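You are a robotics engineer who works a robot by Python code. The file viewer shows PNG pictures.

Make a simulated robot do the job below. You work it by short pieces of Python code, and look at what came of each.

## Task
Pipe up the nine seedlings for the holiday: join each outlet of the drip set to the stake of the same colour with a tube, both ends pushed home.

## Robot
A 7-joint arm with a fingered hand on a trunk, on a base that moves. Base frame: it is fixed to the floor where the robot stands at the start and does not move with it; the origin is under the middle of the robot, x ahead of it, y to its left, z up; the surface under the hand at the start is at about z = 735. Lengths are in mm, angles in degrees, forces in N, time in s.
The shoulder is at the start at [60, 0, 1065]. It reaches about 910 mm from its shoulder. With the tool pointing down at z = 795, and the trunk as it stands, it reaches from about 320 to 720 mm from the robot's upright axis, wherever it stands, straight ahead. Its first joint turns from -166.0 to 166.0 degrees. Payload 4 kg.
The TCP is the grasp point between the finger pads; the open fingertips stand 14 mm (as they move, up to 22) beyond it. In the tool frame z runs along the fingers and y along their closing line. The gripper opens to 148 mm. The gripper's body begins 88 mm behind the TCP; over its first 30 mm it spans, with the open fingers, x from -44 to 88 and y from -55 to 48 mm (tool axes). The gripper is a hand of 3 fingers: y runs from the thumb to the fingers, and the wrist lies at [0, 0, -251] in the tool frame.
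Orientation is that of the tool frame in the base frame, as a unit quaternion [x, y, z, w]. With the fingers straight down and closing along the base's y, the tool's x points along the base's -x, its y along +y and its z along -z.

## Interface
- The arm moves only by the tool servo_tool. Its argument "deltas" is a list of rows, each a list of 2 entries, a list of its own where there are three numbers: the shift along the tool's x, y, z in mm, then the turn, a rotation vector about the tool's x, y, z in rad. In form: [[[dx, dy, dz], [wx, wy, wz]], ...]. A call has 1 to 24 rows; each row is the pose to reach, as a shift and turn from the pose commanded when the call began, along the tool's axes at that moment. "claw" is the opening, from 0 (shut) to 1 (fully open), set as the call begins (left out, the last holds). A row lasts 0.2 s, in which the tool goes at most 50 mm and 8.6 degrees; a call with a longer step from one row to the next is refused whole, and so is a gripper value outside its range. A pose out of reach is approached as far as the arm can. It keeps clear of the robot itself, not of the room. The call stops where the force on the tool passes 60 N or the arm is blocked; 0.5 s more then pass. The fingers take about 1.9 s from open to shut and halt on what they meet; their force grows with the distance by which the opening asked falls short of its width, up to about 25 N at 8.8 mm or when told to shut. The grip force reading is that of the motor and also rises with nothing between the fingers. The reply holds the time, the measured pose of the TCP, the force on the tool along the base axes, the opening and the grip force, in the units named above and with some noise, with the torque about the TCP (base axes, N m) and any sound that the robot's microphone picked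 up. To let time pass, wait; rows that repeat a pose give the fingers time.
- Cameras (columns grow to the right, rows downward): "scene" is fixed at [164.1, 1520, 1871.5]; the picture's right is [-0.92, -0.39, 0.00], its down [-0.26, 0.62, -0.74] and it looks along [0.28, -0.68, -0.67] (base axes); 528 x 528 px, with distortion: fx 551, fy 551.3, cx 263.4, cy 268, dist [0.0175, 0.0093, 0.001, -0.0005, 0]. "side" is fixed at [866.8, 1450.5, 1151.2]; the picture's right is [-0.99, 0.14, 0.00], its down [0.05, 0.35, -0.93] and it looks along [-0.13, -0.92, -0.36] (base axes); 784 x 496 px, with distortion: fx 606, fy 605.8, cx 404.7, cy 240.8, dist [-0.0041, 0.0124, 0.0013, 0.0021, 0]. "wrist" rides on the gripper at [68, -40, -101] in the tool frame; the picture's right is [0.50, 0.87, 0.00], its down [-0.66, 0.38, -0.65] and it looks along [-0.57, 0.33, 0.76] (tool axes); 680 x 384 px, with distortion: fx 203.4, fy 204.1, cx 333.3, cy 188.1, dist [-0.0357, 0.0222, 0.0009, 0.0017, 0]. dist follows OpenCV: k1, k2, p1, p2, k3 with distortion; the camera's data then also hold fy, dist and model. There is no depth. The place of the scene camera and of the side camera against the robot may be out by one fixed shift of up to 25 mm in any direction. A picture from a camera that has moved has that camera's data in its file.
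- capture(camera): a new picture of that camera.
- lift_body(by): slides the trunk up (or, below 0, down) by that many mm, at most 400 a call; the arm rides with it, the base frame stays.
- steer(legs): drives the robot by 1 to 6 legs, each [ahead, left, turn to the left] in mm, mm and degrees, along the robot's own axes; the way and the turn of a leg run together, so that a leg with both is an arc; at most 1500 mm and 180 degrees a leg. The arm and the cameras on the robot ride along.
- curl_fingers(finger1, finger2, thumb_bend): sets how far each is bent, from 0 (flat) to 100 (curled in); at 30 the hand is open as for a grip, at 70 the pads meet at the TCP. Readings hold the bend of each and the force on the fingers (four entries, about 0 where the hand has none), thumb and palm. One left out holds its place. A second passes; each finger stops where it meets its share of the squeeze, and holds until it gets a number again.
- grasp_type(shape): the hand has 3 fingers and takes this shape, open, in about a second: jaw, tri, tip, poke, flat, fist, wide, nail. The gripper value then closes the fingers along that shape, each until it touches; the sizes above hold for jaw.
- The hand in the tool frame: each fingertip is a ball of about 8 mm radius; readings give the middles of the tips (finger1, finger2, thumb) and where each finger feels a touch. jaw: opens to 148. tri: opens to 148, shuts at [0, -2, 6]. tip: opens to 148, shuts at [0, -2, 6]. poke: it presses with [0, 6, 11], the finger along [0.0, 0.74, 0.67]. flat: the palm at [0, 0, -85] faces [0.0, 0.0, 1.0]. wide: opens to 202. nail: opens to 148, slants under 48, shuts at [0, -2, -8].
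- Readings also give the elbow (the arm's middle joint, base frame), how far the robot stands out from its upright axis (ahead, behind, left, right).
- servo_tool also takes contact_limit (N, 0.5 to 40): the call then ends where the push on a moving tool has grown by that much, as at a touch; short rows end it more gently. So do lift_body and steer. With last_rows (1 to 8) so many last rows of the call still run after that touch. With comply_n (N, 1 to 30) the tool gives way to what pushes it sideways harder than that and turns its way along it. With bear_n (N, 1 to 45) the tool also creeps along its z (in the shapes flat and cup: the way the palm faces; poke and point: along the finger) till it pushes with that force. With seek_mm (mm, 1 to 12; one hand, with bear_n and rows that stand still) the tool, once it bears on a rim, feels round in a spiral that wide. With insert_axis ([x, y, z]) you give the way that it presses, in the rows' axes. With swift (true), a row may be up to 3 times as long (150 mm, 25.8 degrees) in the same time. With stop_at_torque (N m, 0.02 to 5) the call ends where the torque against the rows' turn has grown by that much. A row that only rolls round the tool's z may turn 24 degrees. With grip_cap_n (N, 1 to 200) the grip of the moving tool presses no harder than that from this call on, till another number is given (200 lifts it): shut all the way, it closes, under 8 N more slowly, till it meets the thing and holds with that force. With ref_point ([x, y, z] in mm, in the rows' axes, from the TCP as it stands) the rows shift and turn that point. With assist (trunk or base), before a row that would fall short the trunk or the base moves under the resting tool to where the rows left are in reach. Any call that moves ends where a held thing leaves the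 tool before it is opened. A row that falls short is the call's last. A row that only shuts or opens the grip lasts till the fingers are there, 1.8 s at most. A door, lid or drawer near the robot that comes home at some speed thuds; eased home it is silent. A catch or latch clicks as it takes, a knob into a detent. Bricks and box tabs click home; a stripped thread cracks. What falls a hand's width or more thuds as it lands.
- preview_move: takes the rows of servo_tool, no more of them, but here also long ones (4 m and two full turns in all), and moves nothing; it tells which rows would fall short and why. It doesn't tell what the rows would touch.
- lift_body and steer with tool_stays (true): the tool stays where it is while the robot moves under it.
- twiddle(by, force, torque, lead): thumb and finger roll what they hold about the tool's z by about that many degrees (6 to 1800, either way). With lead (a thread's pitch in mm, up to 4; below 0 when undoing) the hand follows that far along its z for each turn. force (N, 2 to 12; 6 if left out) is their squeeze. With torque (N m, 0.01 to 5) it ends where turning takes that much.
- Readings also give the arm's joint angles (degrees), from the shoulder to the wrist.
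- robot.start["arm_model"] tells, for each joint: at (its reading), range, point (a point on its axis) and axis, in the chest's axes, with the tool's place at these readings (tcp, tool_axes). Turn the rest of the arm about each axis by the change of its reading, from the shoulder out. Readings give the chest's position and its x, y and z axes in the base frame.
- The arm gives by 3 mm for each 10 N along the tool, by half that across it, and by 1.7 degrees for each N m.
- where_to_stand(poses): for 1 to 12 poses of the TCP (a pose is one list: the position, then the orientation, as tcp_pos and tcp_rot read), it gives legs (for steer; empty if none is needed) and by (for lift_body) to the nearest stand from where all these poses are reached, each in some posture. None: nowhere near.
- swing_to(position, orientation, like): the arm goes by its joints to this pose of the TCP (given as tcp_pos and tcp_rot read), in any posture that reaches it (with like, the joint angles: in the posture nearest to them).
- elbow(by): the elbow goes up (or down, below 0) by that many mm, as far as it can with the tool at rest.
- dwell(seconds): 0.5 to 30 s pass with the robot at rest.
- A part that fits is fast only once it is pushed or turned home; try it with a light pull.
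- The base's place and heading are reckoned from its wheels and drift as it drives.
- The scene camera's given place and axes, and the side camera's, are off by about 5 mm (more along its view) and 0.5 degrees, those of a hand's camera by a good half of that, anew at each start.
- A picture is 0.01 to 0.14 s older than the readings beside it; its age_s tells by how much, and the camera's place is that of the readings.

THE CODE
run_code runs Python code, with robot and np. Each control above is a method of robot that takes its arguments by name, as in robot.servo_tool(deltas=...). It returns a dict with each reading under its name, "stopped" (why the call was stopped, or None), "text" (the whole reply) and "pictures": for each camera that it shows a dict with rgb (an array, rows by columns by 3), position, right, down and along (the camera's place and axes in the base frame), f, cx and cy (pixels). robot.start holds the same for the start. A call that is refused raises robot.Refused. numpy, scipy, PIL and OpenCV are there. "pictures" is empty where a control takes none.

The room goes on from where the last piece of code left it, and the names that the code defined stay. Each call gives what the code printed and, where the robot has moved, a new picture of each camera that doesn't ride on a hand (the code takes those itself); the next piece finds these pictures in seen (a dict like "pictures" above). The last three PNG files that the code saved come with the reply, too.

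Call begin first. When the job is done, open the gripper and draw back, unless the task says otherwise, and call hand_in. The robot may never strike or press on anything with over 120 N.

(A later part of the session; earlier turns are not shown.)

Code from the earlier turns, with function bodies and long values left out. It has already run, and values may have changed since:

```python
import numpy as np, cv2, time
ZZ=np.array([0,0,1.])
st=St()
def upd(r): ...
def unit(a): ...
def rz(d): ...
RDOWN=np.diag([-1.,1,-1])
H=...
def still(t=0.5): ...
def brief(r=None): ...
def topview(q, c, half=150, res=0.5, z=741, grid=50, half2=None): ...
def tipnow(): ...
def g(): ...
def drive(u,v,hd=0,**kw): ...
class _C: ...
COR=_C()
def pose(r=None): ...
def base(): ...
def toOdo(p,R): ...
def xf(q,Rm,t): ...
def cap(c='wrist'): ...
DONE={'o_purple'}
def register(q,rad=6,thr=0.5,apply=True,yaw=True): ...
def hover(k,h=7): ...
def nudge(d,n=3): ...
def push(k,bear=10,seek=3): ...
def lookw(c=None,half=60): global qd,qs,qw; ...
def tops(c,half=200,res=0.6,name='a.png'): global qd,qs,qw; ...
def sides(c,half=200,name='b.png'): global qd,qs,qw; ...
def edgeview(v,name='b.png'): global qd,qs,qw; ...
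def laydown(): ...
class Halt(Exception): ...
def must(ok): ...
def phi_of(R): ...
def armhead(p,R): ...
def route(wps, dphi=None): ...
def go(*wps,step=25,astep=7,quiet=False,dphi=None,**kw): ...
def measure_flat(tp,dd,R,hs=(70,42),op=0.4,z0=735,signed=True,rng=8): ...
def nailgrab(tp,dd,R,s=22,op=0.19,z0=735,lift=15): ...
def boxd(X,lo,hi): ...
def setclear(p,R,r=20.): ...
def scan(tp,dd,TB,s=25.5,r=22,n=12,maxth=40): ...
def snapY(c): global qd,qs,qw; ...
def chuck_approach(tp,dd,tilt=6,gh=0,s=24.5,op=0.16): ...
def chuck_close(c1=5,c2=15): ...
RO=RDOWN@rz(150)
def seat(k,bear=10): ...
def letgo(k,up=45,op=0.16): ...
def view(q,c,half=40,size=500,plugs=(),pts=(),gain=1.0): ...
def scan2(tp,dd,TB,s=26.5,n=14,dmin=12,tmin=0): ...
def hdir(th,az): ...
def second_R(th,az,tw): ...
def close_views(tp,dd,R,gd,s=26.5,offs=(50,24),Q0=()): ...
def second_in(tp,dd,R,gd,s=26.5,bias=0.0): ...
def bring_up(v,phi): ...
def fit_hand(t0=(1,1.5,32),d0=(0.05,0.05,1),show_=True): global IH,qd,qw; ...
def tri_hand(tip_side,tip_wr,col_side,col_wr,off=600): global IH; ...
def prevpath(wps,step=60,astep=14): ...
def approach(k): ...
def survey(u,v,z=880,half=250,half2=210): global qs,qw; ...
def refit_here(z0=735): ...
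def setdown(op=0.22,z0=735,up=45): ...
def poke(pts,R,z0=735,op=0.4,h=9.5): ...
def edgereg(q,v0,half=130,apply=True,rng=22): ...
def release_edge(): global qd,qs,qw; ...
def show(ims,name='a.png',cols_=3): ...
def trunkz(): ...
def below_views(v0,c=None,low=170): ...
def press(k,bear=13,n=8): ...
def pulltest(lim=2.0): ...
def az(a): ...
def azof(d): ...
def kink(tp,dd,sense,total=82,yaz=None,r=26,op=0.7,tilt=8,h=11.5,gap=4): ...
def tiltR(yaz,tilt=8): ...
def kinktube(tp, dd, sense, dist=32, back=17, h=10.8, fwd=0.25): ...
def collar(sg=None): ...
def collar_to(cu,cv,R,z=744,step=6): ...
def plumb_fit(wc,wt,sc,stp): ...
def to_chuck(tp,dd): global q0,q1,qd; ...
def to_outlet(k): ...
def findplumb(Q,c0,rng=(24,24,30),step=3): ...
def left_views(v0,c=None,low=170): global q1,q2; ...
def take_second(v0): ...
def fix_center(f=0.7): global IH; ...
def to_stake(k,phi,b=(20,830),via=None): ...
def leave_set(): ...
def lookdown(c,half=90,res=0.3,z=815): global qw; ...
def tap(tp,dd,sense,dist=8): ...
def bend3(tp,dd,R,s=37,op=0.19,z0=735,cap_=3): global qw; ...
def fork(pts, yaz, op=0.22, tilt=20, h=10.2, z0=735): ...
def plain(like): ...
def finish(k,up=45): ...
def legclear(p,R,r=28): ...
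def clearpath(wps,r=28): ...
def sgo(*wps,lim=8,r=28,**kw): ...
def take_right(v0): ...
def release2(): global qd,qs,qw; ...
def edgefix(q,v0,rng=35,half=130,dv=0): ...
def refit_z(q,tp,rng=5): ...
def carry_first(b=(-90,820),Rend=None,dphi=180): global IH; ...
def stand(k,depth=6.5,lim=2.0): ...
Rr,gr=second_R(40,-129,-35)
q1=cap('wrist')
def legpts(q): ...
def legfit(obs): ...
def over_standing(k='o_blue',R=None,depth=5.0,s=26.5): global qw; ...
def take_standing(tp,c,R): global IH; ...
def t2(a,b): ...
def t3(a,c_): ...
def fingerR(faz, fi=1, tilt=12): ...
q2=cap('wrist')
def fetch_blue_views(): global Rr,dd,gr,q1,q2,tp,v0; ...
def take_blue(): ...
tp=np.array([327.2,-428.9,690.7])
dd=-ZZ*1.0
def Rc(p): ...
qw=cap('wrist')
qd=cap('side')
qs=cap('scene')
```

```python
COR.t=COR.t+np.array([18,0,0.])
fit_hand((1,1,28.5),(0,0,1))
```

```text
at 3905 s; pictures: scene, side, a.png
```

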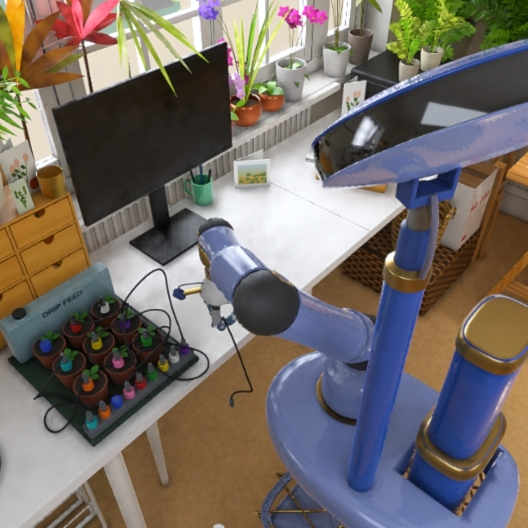

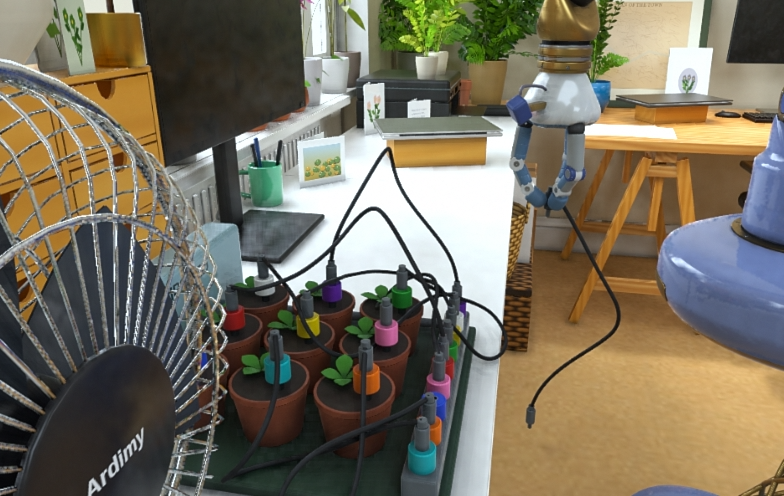

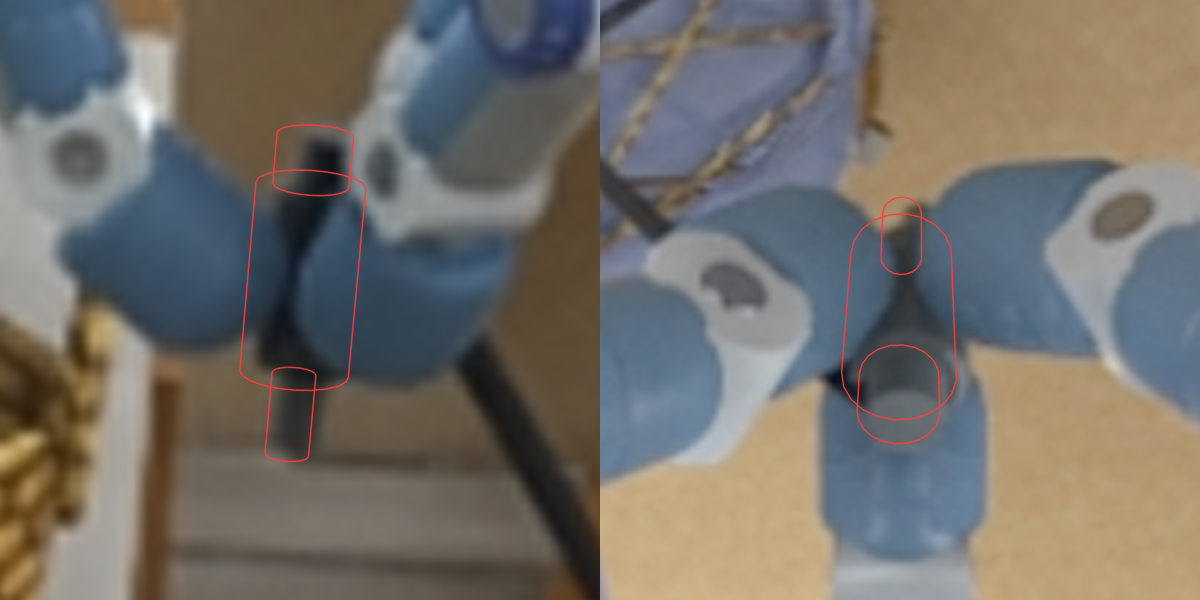

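```python
IH=(np.array([1.3,1.6,28.1]),unit([0,0,1.])); fix_center()
print({k_:np.round(v_,1).tolist() for k_,v_ in H.items() if k_.startswith('o_')}, DONE)
k='o_blue'
go(((300,1130,915),RO),((375,1150,900),RO),step=12); still(0.8)
qw=cap('wrist'); qw=register(qw,rad=20); qw=register(cap('wrist'),rad=6)
qd=cap('side')
show([cv2.resize(topview(qw,H[k],half=90,res=0.3,z=H[k][2]),(600,600)),view(qd,H[k]+ZZ*10,150,600)],'a.png')
```

```text
centre [-0.3  1.3] axis [1.3 1.6] lam 2.2 IH [ 0.6  2.  29.3] [0.0, 0.0, 1.0]
{'o_purple': [413.1, 959.8, 793.5], 'o_white': [412.6, 995.0, 793.8], 'o_yellow': [412.2, 1030.1, 793.6], 'o_green': [411.8, 1065.4, 793.7], 'o_red': [411.2, 1100.5, 793.5], 'o_pink': [411.0, 1135.5, 793.7], 'o_blue': [410.6, 1170.5, 794.0], 'o_orange': [410.2, 1204.9, 794.6], 'o_cyan': [409.8, 1241.0, 794.1]} {'s_white', 's_cyan', 's_red', 'o_orange', 's_green', 'o_yellow', 'o_pink', 's_pink', 'o_red', 'o_purple', 'o_cyan', 's_orange', 'o_white', 's_yellow', 's_purple', 'o_green'}
t 3911.3 p [ 374.  1148.2  899.9] F [ 0.1  0.3 -0.4] w 9.8 14.9 J [-84, 60, -78, 94, 60, 77, 57] ['touch: [[7.4, 3.9, 4.7], [-4.7, 4.3, 5.9], [0.0, -5.1, 4.7]]']
reg [('o_blue', [-2.5, -0.5])]
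shift [-2.5 -0.5] yaw 0.00 n 1
reg [('o_blue', [0.0, 0.0])]
shift [0. 0.] yaw 0.00 n 1
at 3914 s; pictures: scene, side, a.png
```

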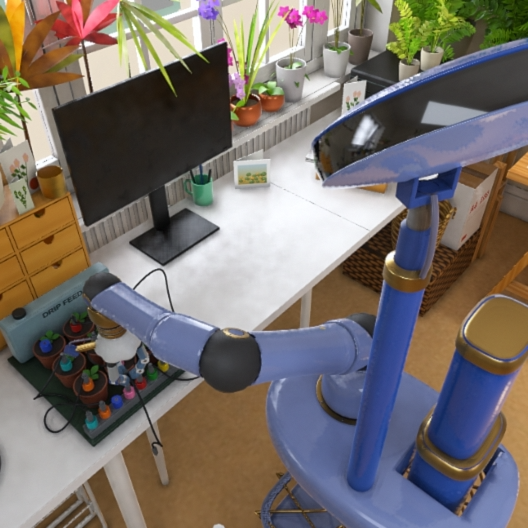

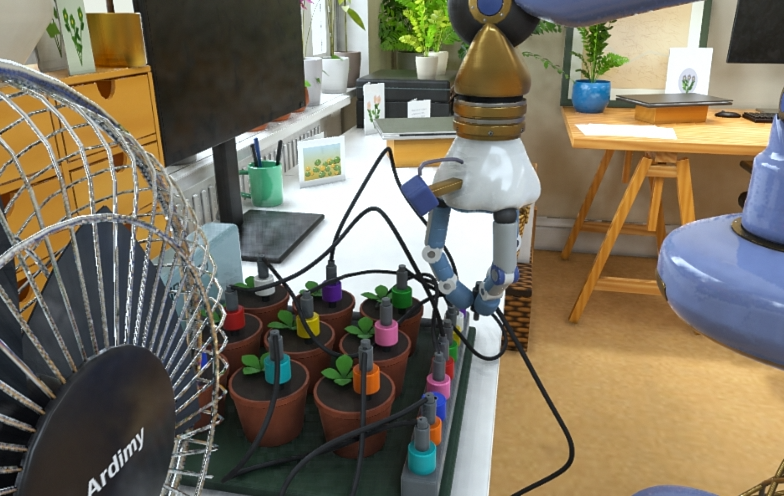

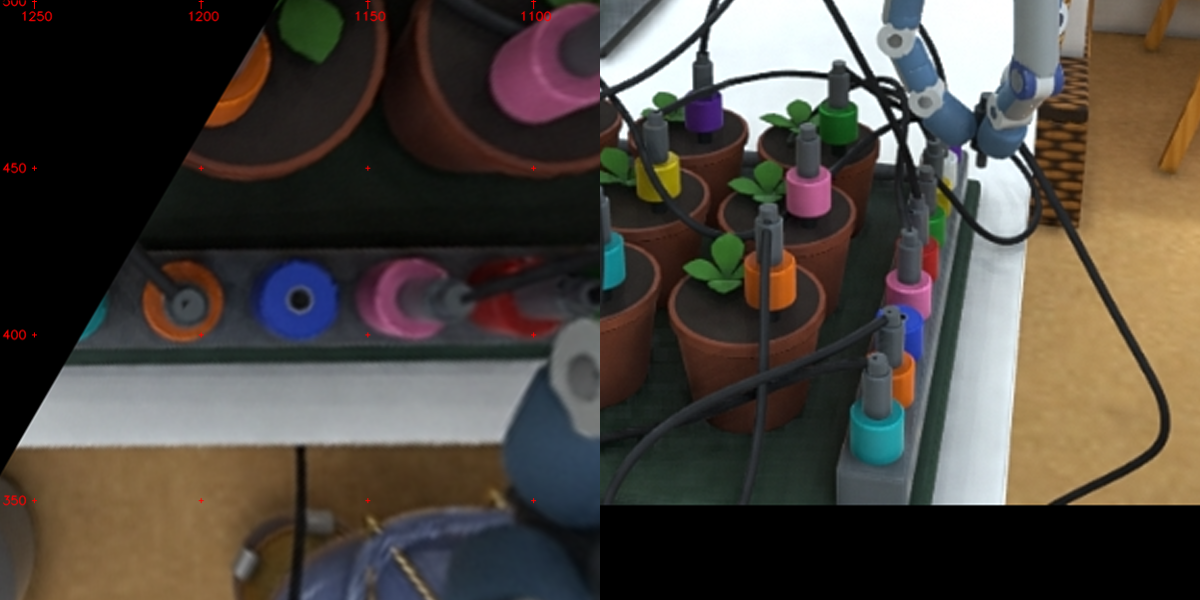

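```python
IH=(np.array([0.8,1.9,28.6]),unit([0,0,1.]))
go((H[k]+ZZ*50-RO@IH[0],RO),step=10,quiet=True)
approach(k)
```

```text
reg [('o_blue', [1.0, -0.2])]
shift [ 1.  -0.2] yaw 0.00 n 1
hover err [-0.8 -0.9  0.7]
w 9.8 [[10.1, 5.0, 4.8], [-10.1, 6.5, 5.4], [-0.1, -9.8, 5.2]] [13.0, 12.9] 12.2
at 3924 s; pictures: scene, side, a.png
```

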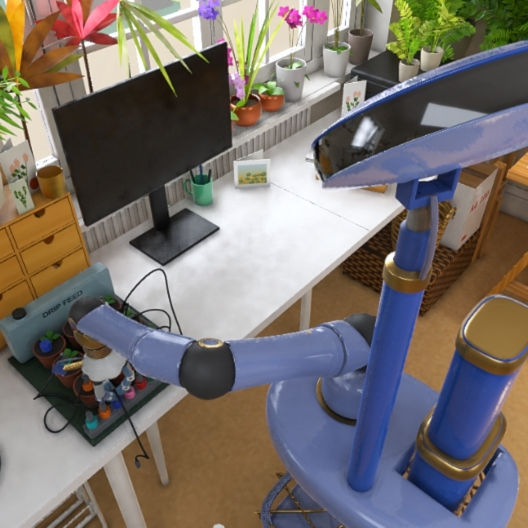

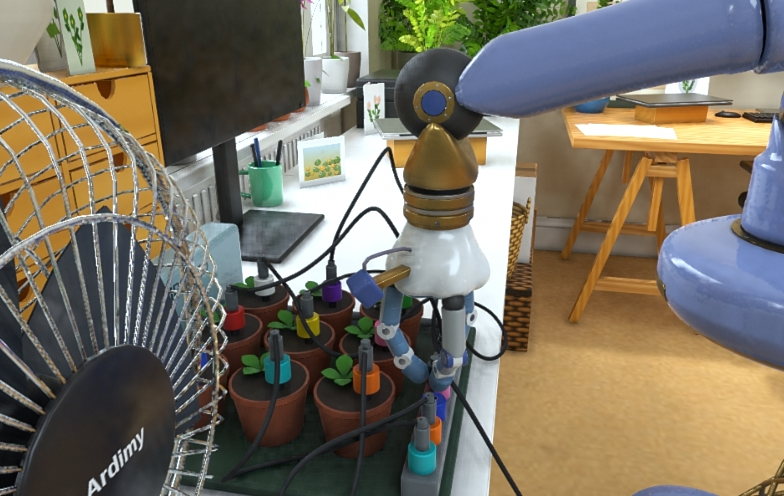

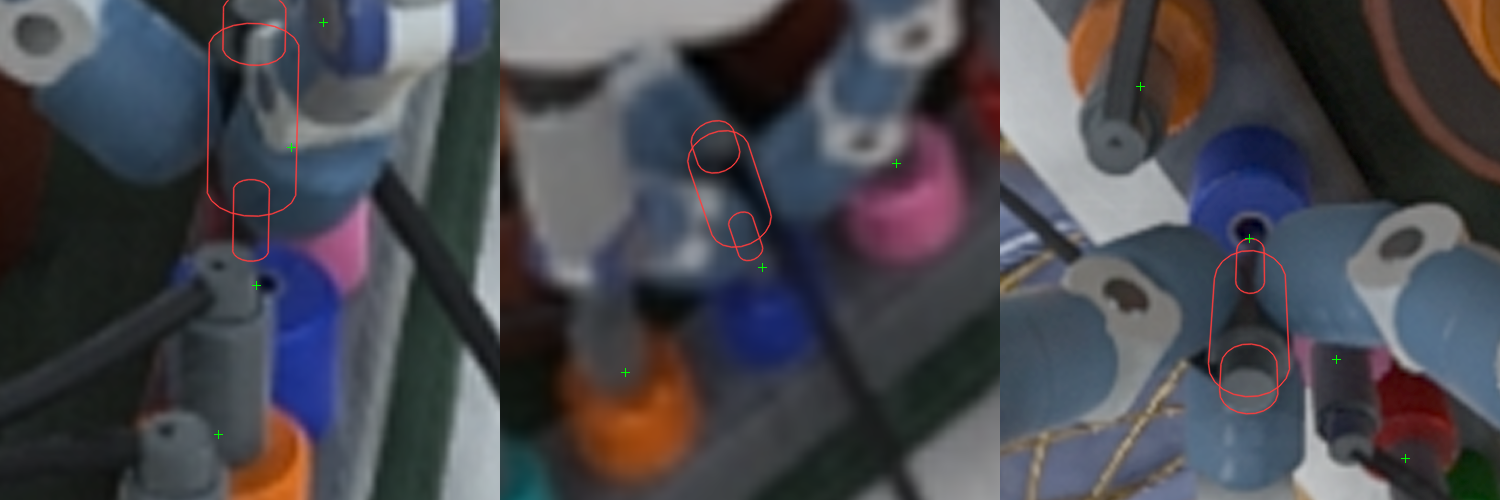

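```python
qw=register(cap('wrist'),rad=4)
print(tipnow()-H[k])
e=tipnow()-H[k]
if np.hypot(e[0],e[1])>1.0: hover(k,6)
print(tipnow()-H[k])
finish(k)
```

```text
no holes
[0.8 0.9 6.3]
hover err [ 0.2  1.5 -0.1]
[-0.2 -1.5  6.1]
touch: tip rel [-0.1 -0.3  0.9] stopped in row 10: the force on the tool changed by as much as was asked; the commanded pose now lies on the row's line, as far along as the tool got [0.  0.5 1.2] None
w 10.0 [[10.1, 5.0, 4.8], [-10.1, 6.5, 5.4], [-0.1, -9.8, 5.2]] [13.8, 13.7] 12.9
seek: tip rel [-1.5  0.5 -6. ]
t 3934.2 p [ 407.3 1172.2  816.6] F [-0.3  0.3  4.4] w 10.1 15.2 J [-76, 69, -69, 85, 66, 72, 60] ['touch: [[7.8, 3.5, 4.7], [-4.8, 4.3, 4.2], [0.1, -5.2, 4.8]]', 'the tool went since the first touch: [-1.5, 2.0, -6.2]', 'stopped in row 6: it sank and bears again, or is held from two sides; the commanded pose is now the measured o']
w 10.1 [[10.1, 5.0, 4.8], [-10.1, 6.5, 5.4], [-0.1, -9.8, 5.2]] [14.7, 14.3] 13.6
heard None
press: tip rel [-1.4  1.3 -7.8]
t 3936.3 p [ 407.5 1173.   814.8] F [ 0.  -0.1  9.1] w 10.0 15.2 J [-76, 69, -69, 85, 66, 72, 60] ['touch: [[7.7, 2.7, 4.6], [-5.4, 3.8, 4.2], [0.4, -4.6, 5.1]]']
w 10.0 [[10.1, 5.0, 4.8], [-10.4, 5.2, 3.8], [-0.1, -9.8, 5.2]] [15.4, 15.3] 14.2
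heard None
press: tip rel [ -1.    0.1 -10.2]
t 3938.3 p [ 407.8 1171.7  812.4] F [-0.5 -0.3 12.5] w 10.6 14.8 J [-76, 69, -69, 85, 66, 72, 60] ['touch: [[6.8, 3.4, 5.0], [-4.4, 3.9, 4.1], [0.0, -4.0, 4.1]]', 'heard: snap']
w 10.6 [[10.1, 5.0, 4.8], [-10.4, 5.2, 3.8], [0.0, -9.2, 4.6]] [16.2, 16.6] 15.6
heard snap
pull [(812.6, 11.0), (812.8, 8.4), (812.9, 5.9), (810.8, 3.8), (811.0, 1.2), (811.0, 1.2), (811.3, -1.3), (811.3, -1.7), (813.1, -3.7)] None
at 3949 s; pictures: scene, side, a.png
```

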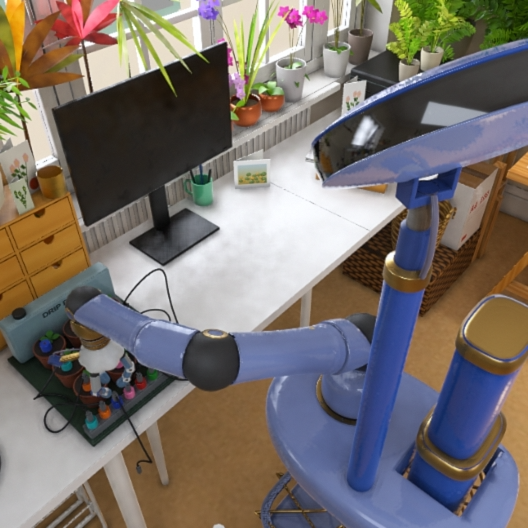

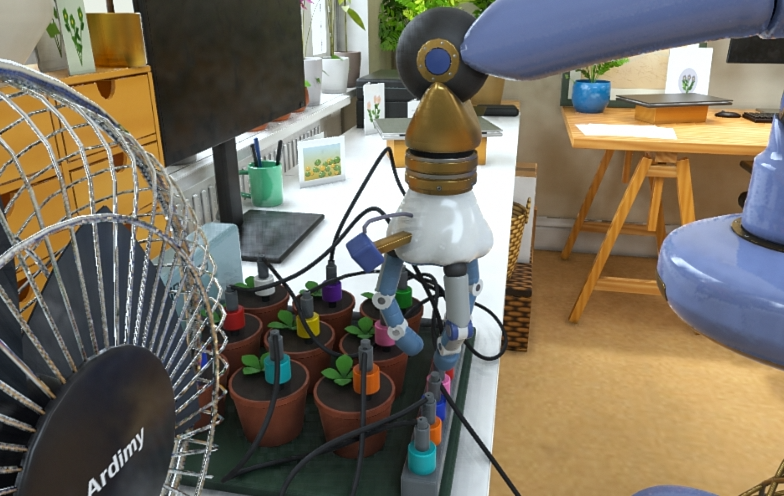

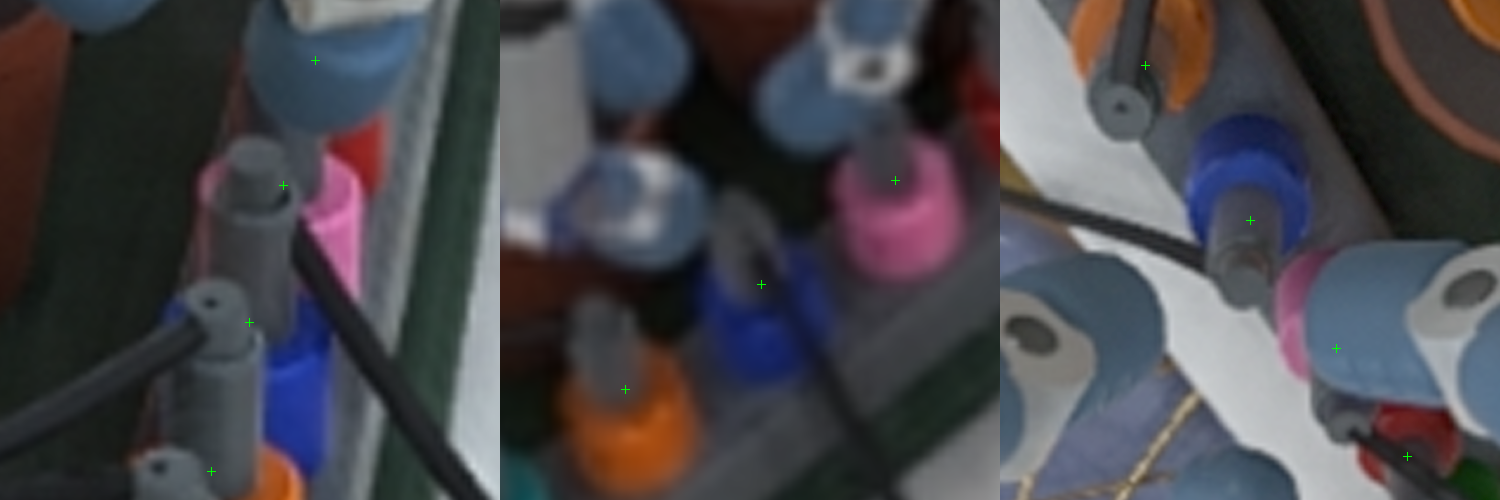

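```python
print(base(), trunkz())
```

```text
(-67.01168984952523, 836.6215879575694, 1.012122552820193) 1041.6
at 3949 s; pictures: none, as the robot has not moved
```

```python
fetch_blue_views()
```

```text
t 3956.6 p [ 290.8 1027.8 1029.6] F [ 1.   0.  -1.1] w 46.6 0.1 J [-110, 9, -85, 113, 10, 67, -41] []
t 3959.6 p [ 290.7 1027.5 1029.2] F [-0.4  1.1 -0.8] w 46.6 0.1 J [-26, 1, 5, 113, 0, 66, -31] []
elbow [  -9.6  865.7 1378.5]
base [-141.6  749.     0.8] t 3964.9 p [ 292.7 1058.  1021.1] F [ 0.3  0.6 -0.3] w 46.6 0.1 J [-30, 23, 11, 85, -5, 72, -87] []
t 3966.0 p [ 266.9 1045.7 1007.6] F [-0.3  0.1  0.2] w 46.6 0.0 J [-27, 20, 15, 93, -6, 68, -105] []
t 3969.4 p [ 266.6 1046.5  809.4] F [-0.1 -0.3 -0.7] w 46.6 0.1 J [-28, 20, 15, 93, -5, 68, -105] []
t 3975.8 p [ 332.  1106.1  491.5] F [ 0.7  0.  -0.9] w 46.7 0.0 J [-40, 57, -5, 114, -22, -33, -123] []
elbow [103.6 958.5 995.2]
[-37.4, 66.4, -8.7, 96.3, -37.5, -27.5, -127.9]
[(2.6, array([ 403., 1172.,  462.])), (2.51, array([ 403., 1175.,  462.])), (2.18, array([ 403., 1175.,  459.])), (2.09, array([ 403., 1178.,  459.]))]
[ 403.4 1172.8  462.1] [-0.  0. -1.] 2.0152716474035777
at 3979 s; pictures: scene, side, a.png
```

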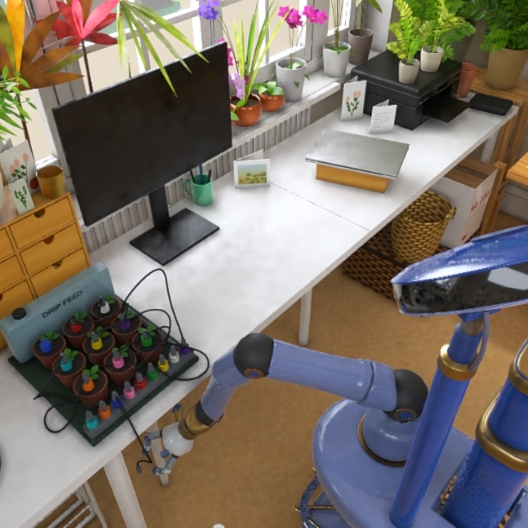

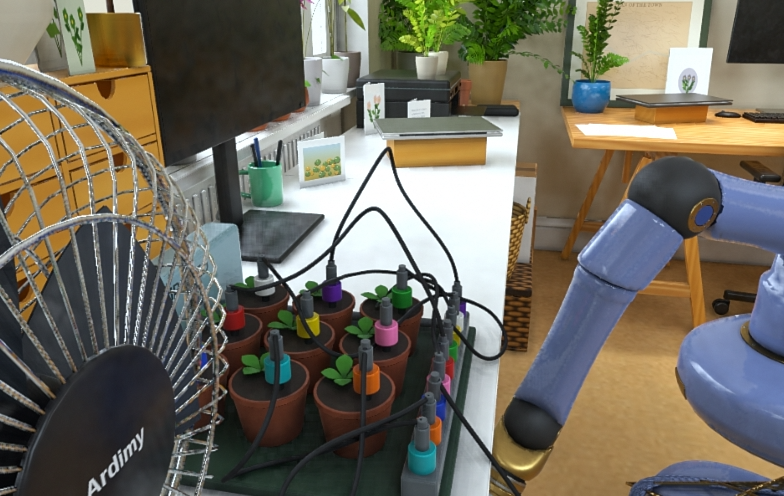

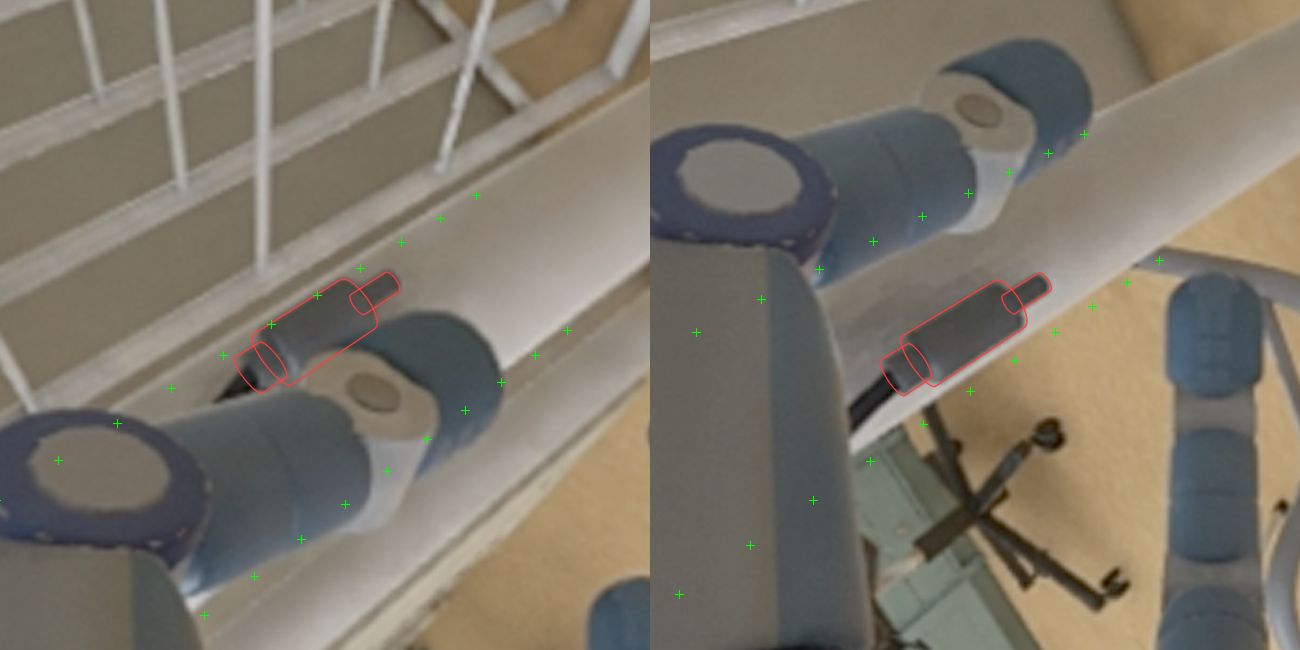

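```python
tp,dd,Q=close_views(tp,dd,Rr,gr,s=27.5,Q0=[q1,q2],offs=(45,24)); brief()
```

```text
[ 403.1 1172.5  461.9] [-0.01, -0.01, -1.0] 2.08 shift [-0.3 -0.3 -0.2]
[ 402.9 1173.8  461.3] [-0.0, 0.02, -1.0] 2.22 shift [-0.2  1.2 -0.6]
t 3982.6 p [ 403.5 1150.   481.9] F [ 0.1 -0.2  0.1] w 46.7 0.0 J [-40, 64, -8, 95, -37, -23, -126] []
at 3983 s; pictures: scene, side, a.png
```

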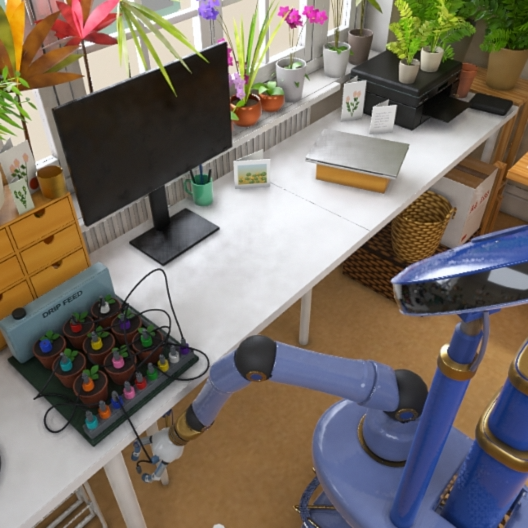

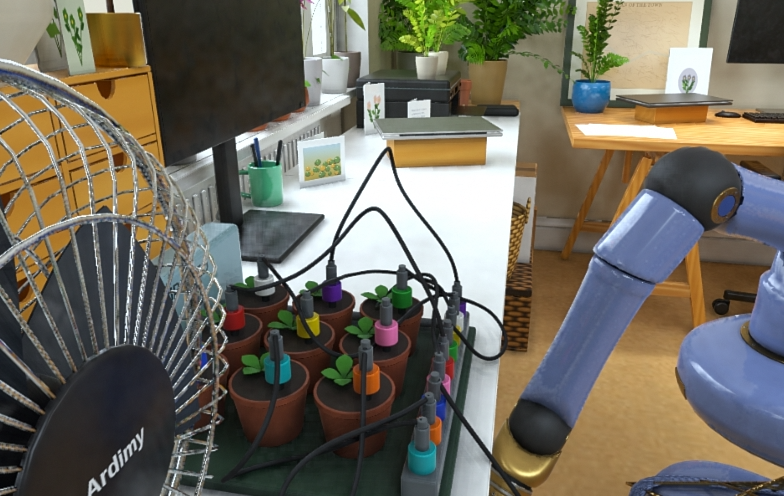

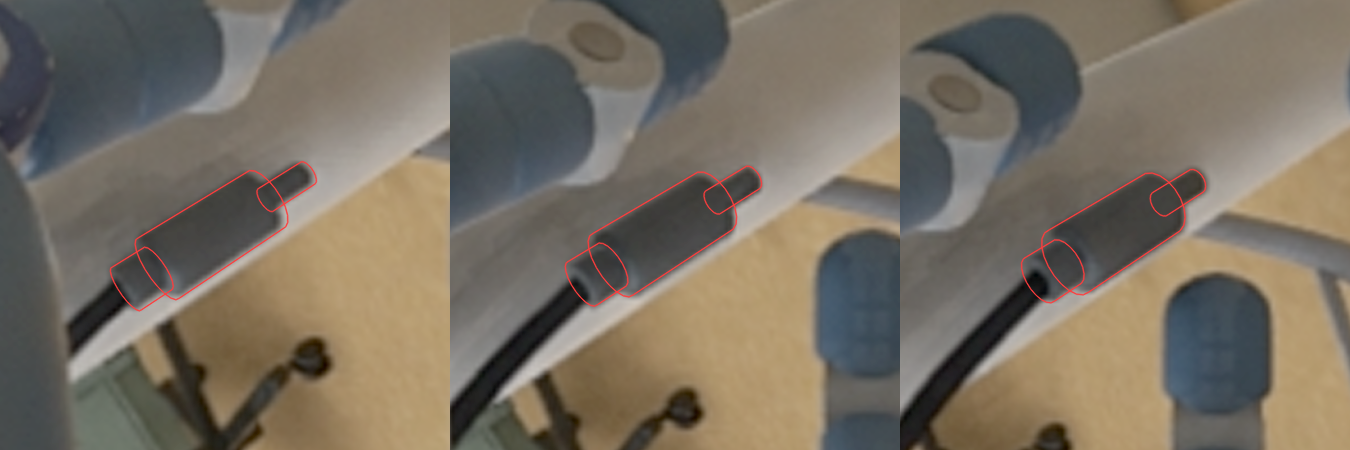

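```python
tp=np.array([403.0,1173.2,461.6])
second_in(tp,-ZZ*1.0,Rr,gr,s=27.3); print(st.r.get('touch'))
```

```text
err [-0.6 -0.2 -0.1]
tip in tool [ 7.1 16.2 26.5] dir [0.27, 0.58, 0.77] theta 40 axis at z=6: [0.1 0.7 6. ] s=26.6
None
at 3988 s; pictures: scene, side, a.png
```

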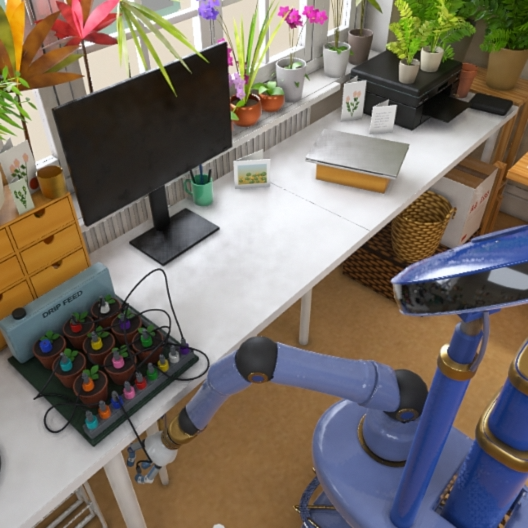

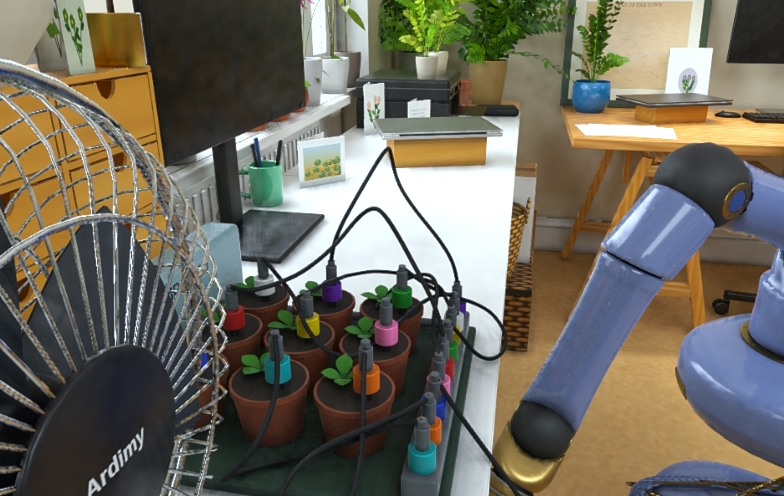

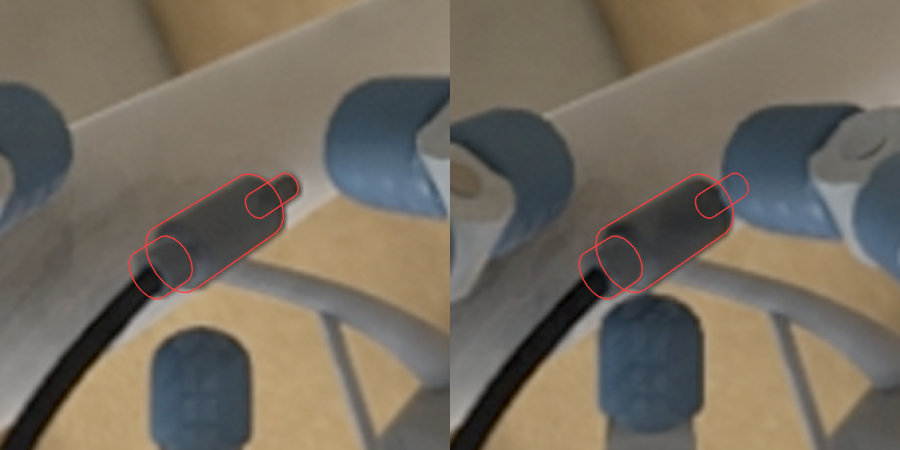

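```python
take_blue(); brief()
```

```text
w 9.9 [[7.6, 4.1, 5.0], [-10.2, 4.2, 4.9], [0.0, -10.0, 3.9]] [1.1, 1.1] 0.6
w 9.1 [[7.7, 4.3, 4.2], [-8.3, 4.4, 4.8], [-0.1, -10.1, 3.9]] [4.3, 4.1] 3.7
[[5.2, 3.2, 5.6], [-5.5, 3.8, 4.5], [0.9, -6.4, 3.8]]
t 4003.9 p [ 286.  1178.3  877.7] F [-0.5 -0.6 -0.7] w 9.2 7.4 J [-56, 41, -17, 48, 11, 93, -19] ['touch: [[6.3, 2.3, 4.8], [-5.9, 3.6, 4.2], [-0.6, -6.0, 3.8]]']
w 9.2 [[8.5, 2.8, 4.1], [-7.7, 5.1, 4.4], [-0.1, -10.1, 3.9]] [4.9, 4.8] 4.0
t 4004.7 p [ 285.6 1178.4  877.4] F [ 0.2 -0.1 -0.5] w 9.2 6.7 J [-56, 40, -17, 48, 11, 93, -19] ['touch: [[5.7, 1.9, 4.8], [-6.2, 2.8, 3.9], [-0.1, -5.8, 3.7]]']
at 4005 s; pictures: scene, side, b.png, a.png
```

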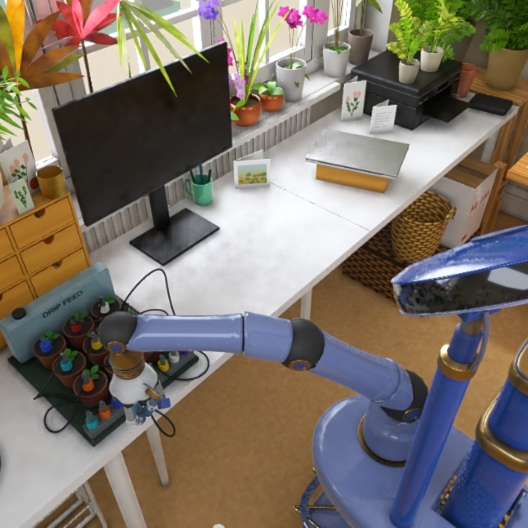

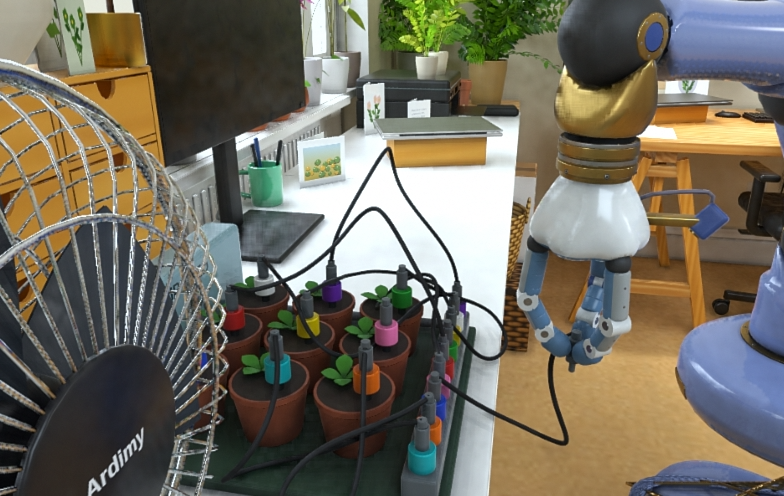

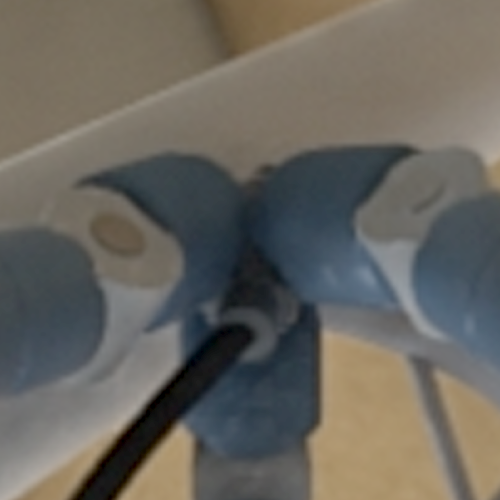

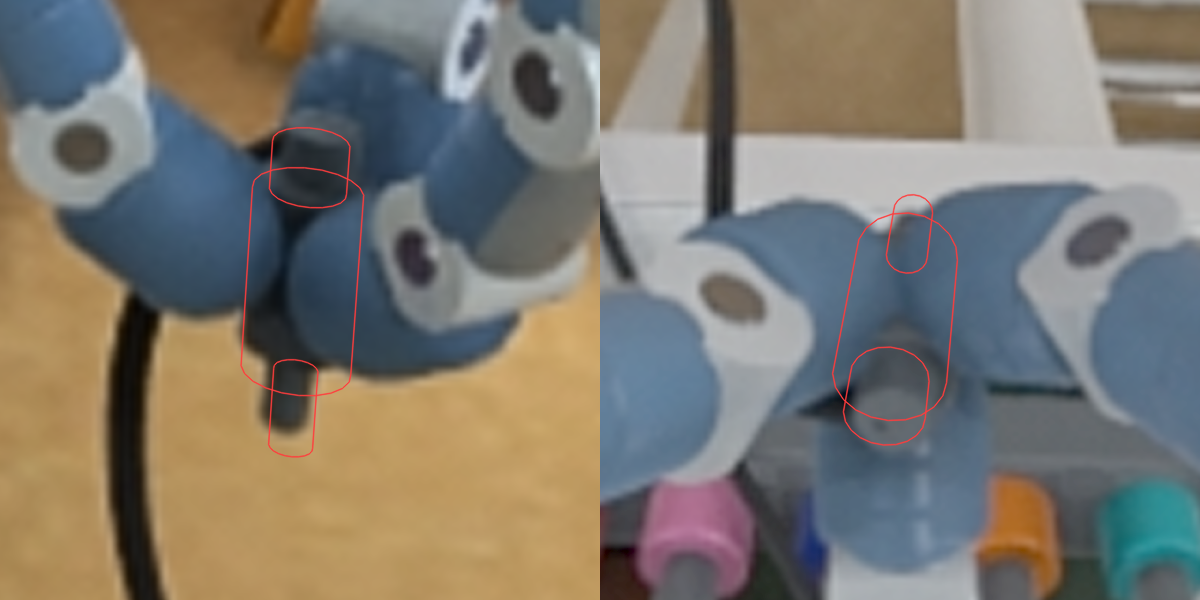

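```python
t_,d_=tri_hand((285,423),(904,233),(322,132),(893,415)); fix_center()
p_,R_=pose(); t_=p_+R_@IH[0]; d_=R_@IH[1]
show([view(qd,t_-d_*19,35,600,plugs=[(t_,d_)]),view(qw,t_-d_*19,35,600,plugs=[(t_,d_)],gain=1.6)],'a.png')
print({k_:np.round(v_,1).tolist() for k_,v_ in H.items() if k_.startswith('s_')})
```

```text
[array([-0.4, -0.3]), array([ 0.2, -0.5])] [array([0.2, 0.3]), array([-0.2,  0.4])] len 38.0
tip in tool [-1.4  1.8 30.5] dir [-0.01, 0.04, 1.0] theta 2 axis at z=6: [-1.   0.8  6. ] s=24.6
centre [-0.3 -0.7] axis [-1.   0.8] lam -2.5 IH [-0.5  1.2 29.1] [-0.01, 0.04, 1.0]
{'s_green': [471.4, 1026.4, 837.9], 's_purple': [557.7, 1027.6, 838.0], 's_white': [644.8, 1028.3, 837.6], 's_pink': [470.5, 1113.1, 837.8], 's_yellow': [557.1, 1114.0, 837.6], 's_red': [643.0, 1115.1, 837.4], 's_orange': [469.5, 1199.3, 838.1], 's_cyan': [555.3, 1199.6, 838.6], 's_blue': [642.7, 1202.2, 836.9]}
at 4005 s; pictures: a.png
```

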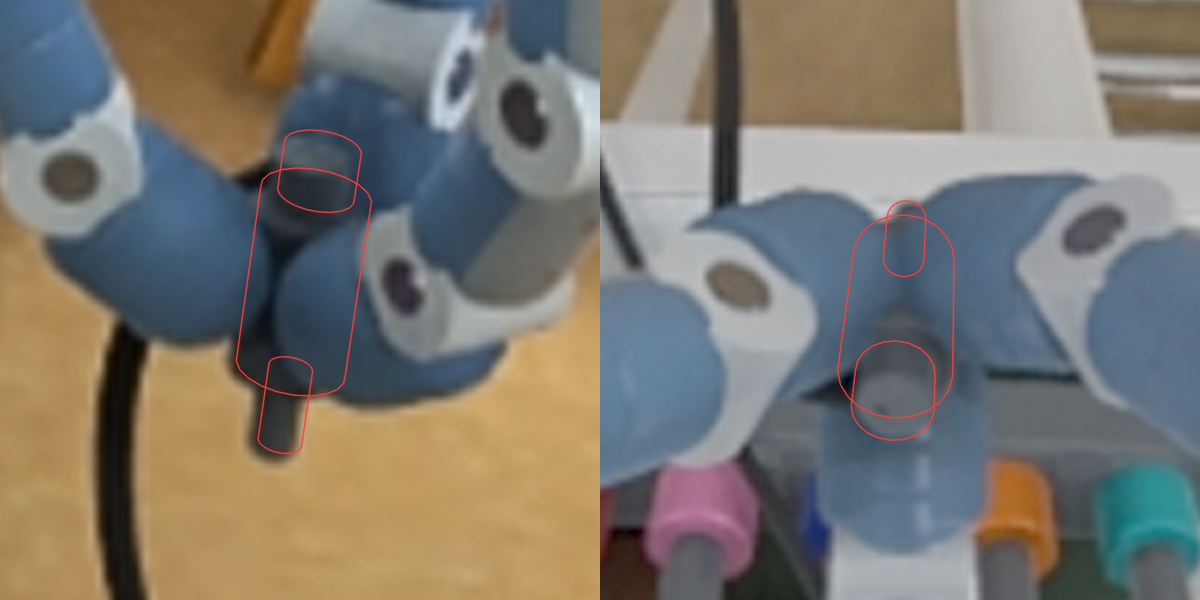

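```python
IH=(np.array([-0.8,1.4,29.7]),unit([-0.01,0.04,1.0]))
drive(-30,850,tool_stays=True); g()
k='s_blue'
upd(robot.lift_body(by=1040-trunkz())); brief()
go(((335,1170,1105),RDOWN@rz(40)),((450,1172,1090),RDOWN@rz(80)),step=15); g(); still(0.8)
qd=cap('side'); qs=cap('scene'); qw=cap('wrist')
show([view(qd,(470,1170,940),230,600),view(qs,(470,1170,940),230,600)],'a.png')
```

```text
base [-32.8 848.3   0.7] t 4008.7 p [ 285.5 1180.1  876.8] F [ 0.8  0.7 -0.6] w 9.2 7.5 J [-65, 10, -16, 94, 3, 77, -14] ['touch: [[6.2, 2.3, 5.0], [-5.7, 2.7, 4.0], [-0.3, -6.0, 3.5]]']
w 9.2 [[8.5, 2.8, 4.1], [-7.7, 5.1, 4.4], [-0.1, -10.1, 3.9]] [4.9, 4.8] 4.0
t 4011.6 p [ 284.9 1179.8 1072.4] F [-0.1  0.7 -0.2] w 9.2 6.4 J [-65, 10, -16, 94, 3, 77, -14] ['touch: [[6.7, 2.3, 5.4], [-5.5, 2.6, 4.6], [-0.7, -6.3, 4.1]]']
t 4014.7 p [ 450.5 1172.3 1091.5] F [-0.1  0.7 -0.1] w 9.2 7.0 J [-50, 33, -25, 59, 14, 91, 19] ['touch: [[6.5, 2.0, 5.3], [-6.1, 3.6, 3.8], [0.5, -5.9, 4.1]]']
w 9.2 [[8.5, 2.8, 4.1], [-7.7, 5.1, 4.4], [-0.1, -10.1, 3.9]] [4.8, 4.8] 3.9
at 4015 s; pictures: scene, side, a.png
```

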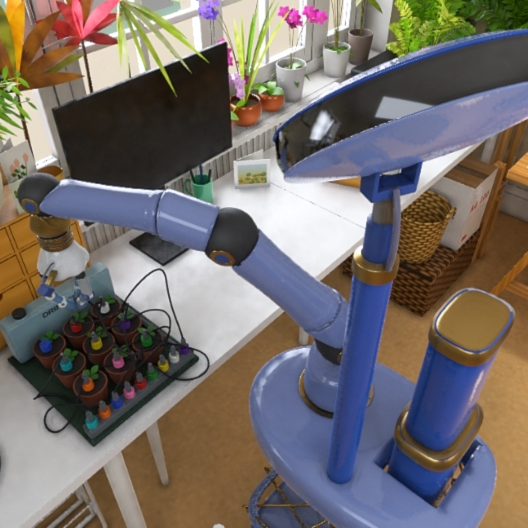

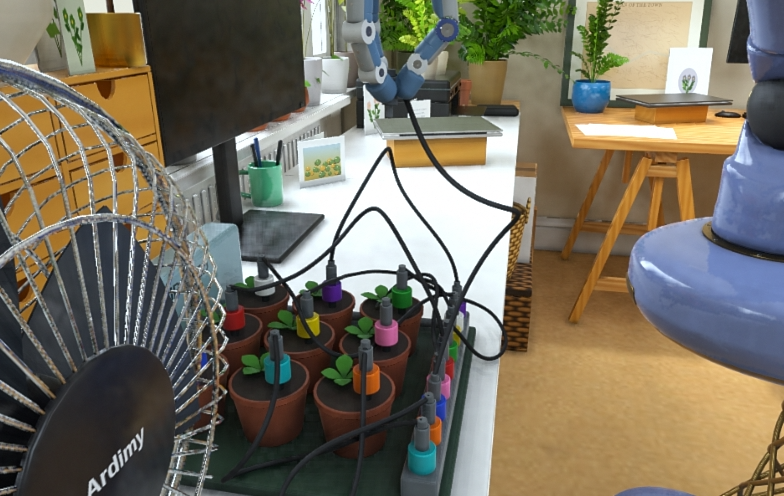

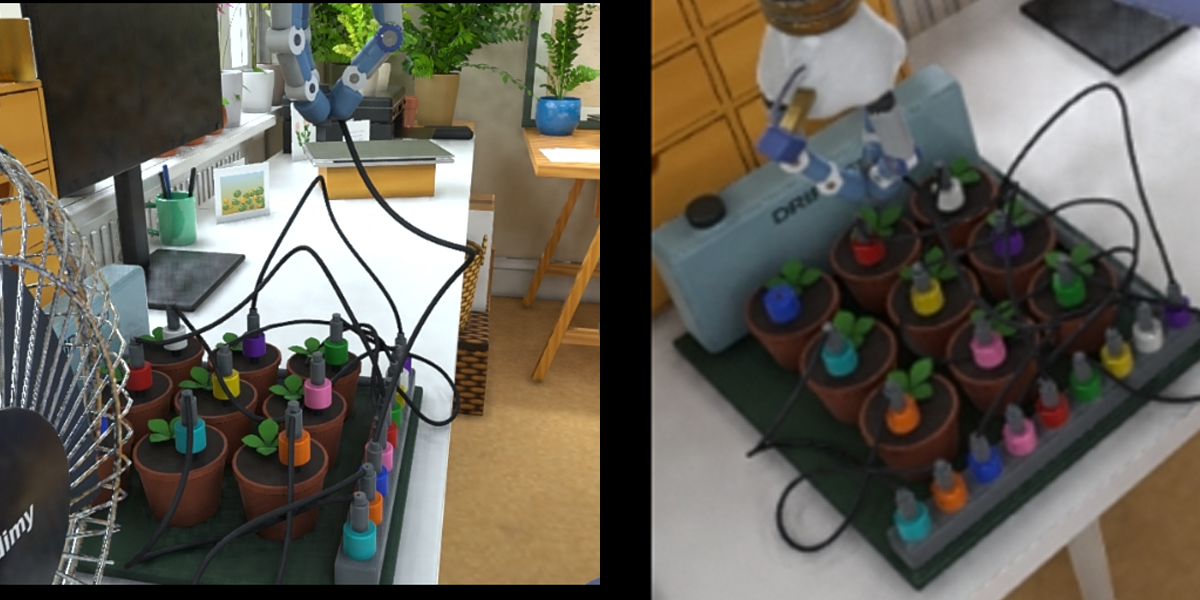

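```python
drive(45,885,tool_stays=True); g()
go(((450,1172,1100),RDOWN@rz(140)),((455,1180,1100),RDOWN@rz(200)),step=15,astep=5); g(); still(1.0)
qd=cap('side'); qs=cap('scene'); qw=cap('wrist')
show([view(qd,(470,1190,940),230,600),view(qs,(470,1190,940),230,600)],'a.png')
```

```text
base [ 45.1 887.4   0.9] t 4017.9 p [ 450.6 1171.2 1091.3] F [-0.7 -0.7 -0.5] w 9.2 7.2 J [-60, 16, -28, 84, 8, 82, 23] ['touch: [[6.4, 2.0, 5.7], [-5.8, 2.6, 4.0], [-0.2, -5.5, 4.1]]']
w 9.2 [[8.5, 2.8, 4.1], [-7.7, 5.1, 4.4], [-0.1, -10.1, 3.9]] [4.8, 4.8] 3.9
t 4024.1 p [ 454.  1179.1 1101.4] F [-0.  -0.2 -0.7] w 9.2 7.5 J [-73, 21, -46, 80, 15, 85, 138] ['touch: [[6.6, 2.3, 4.1], [-6.6, 2.7, 3.4], [0.3, -5.5, 3.9]]']
w 9.2 [[8.5, 2.8, 4.1], [-7.7, 5.1, 4.4], [-0.1, -10.1, 3.9]] [4.8, 4.9] 4.0
at 4025 s; pictures: scene, side, a.png
```

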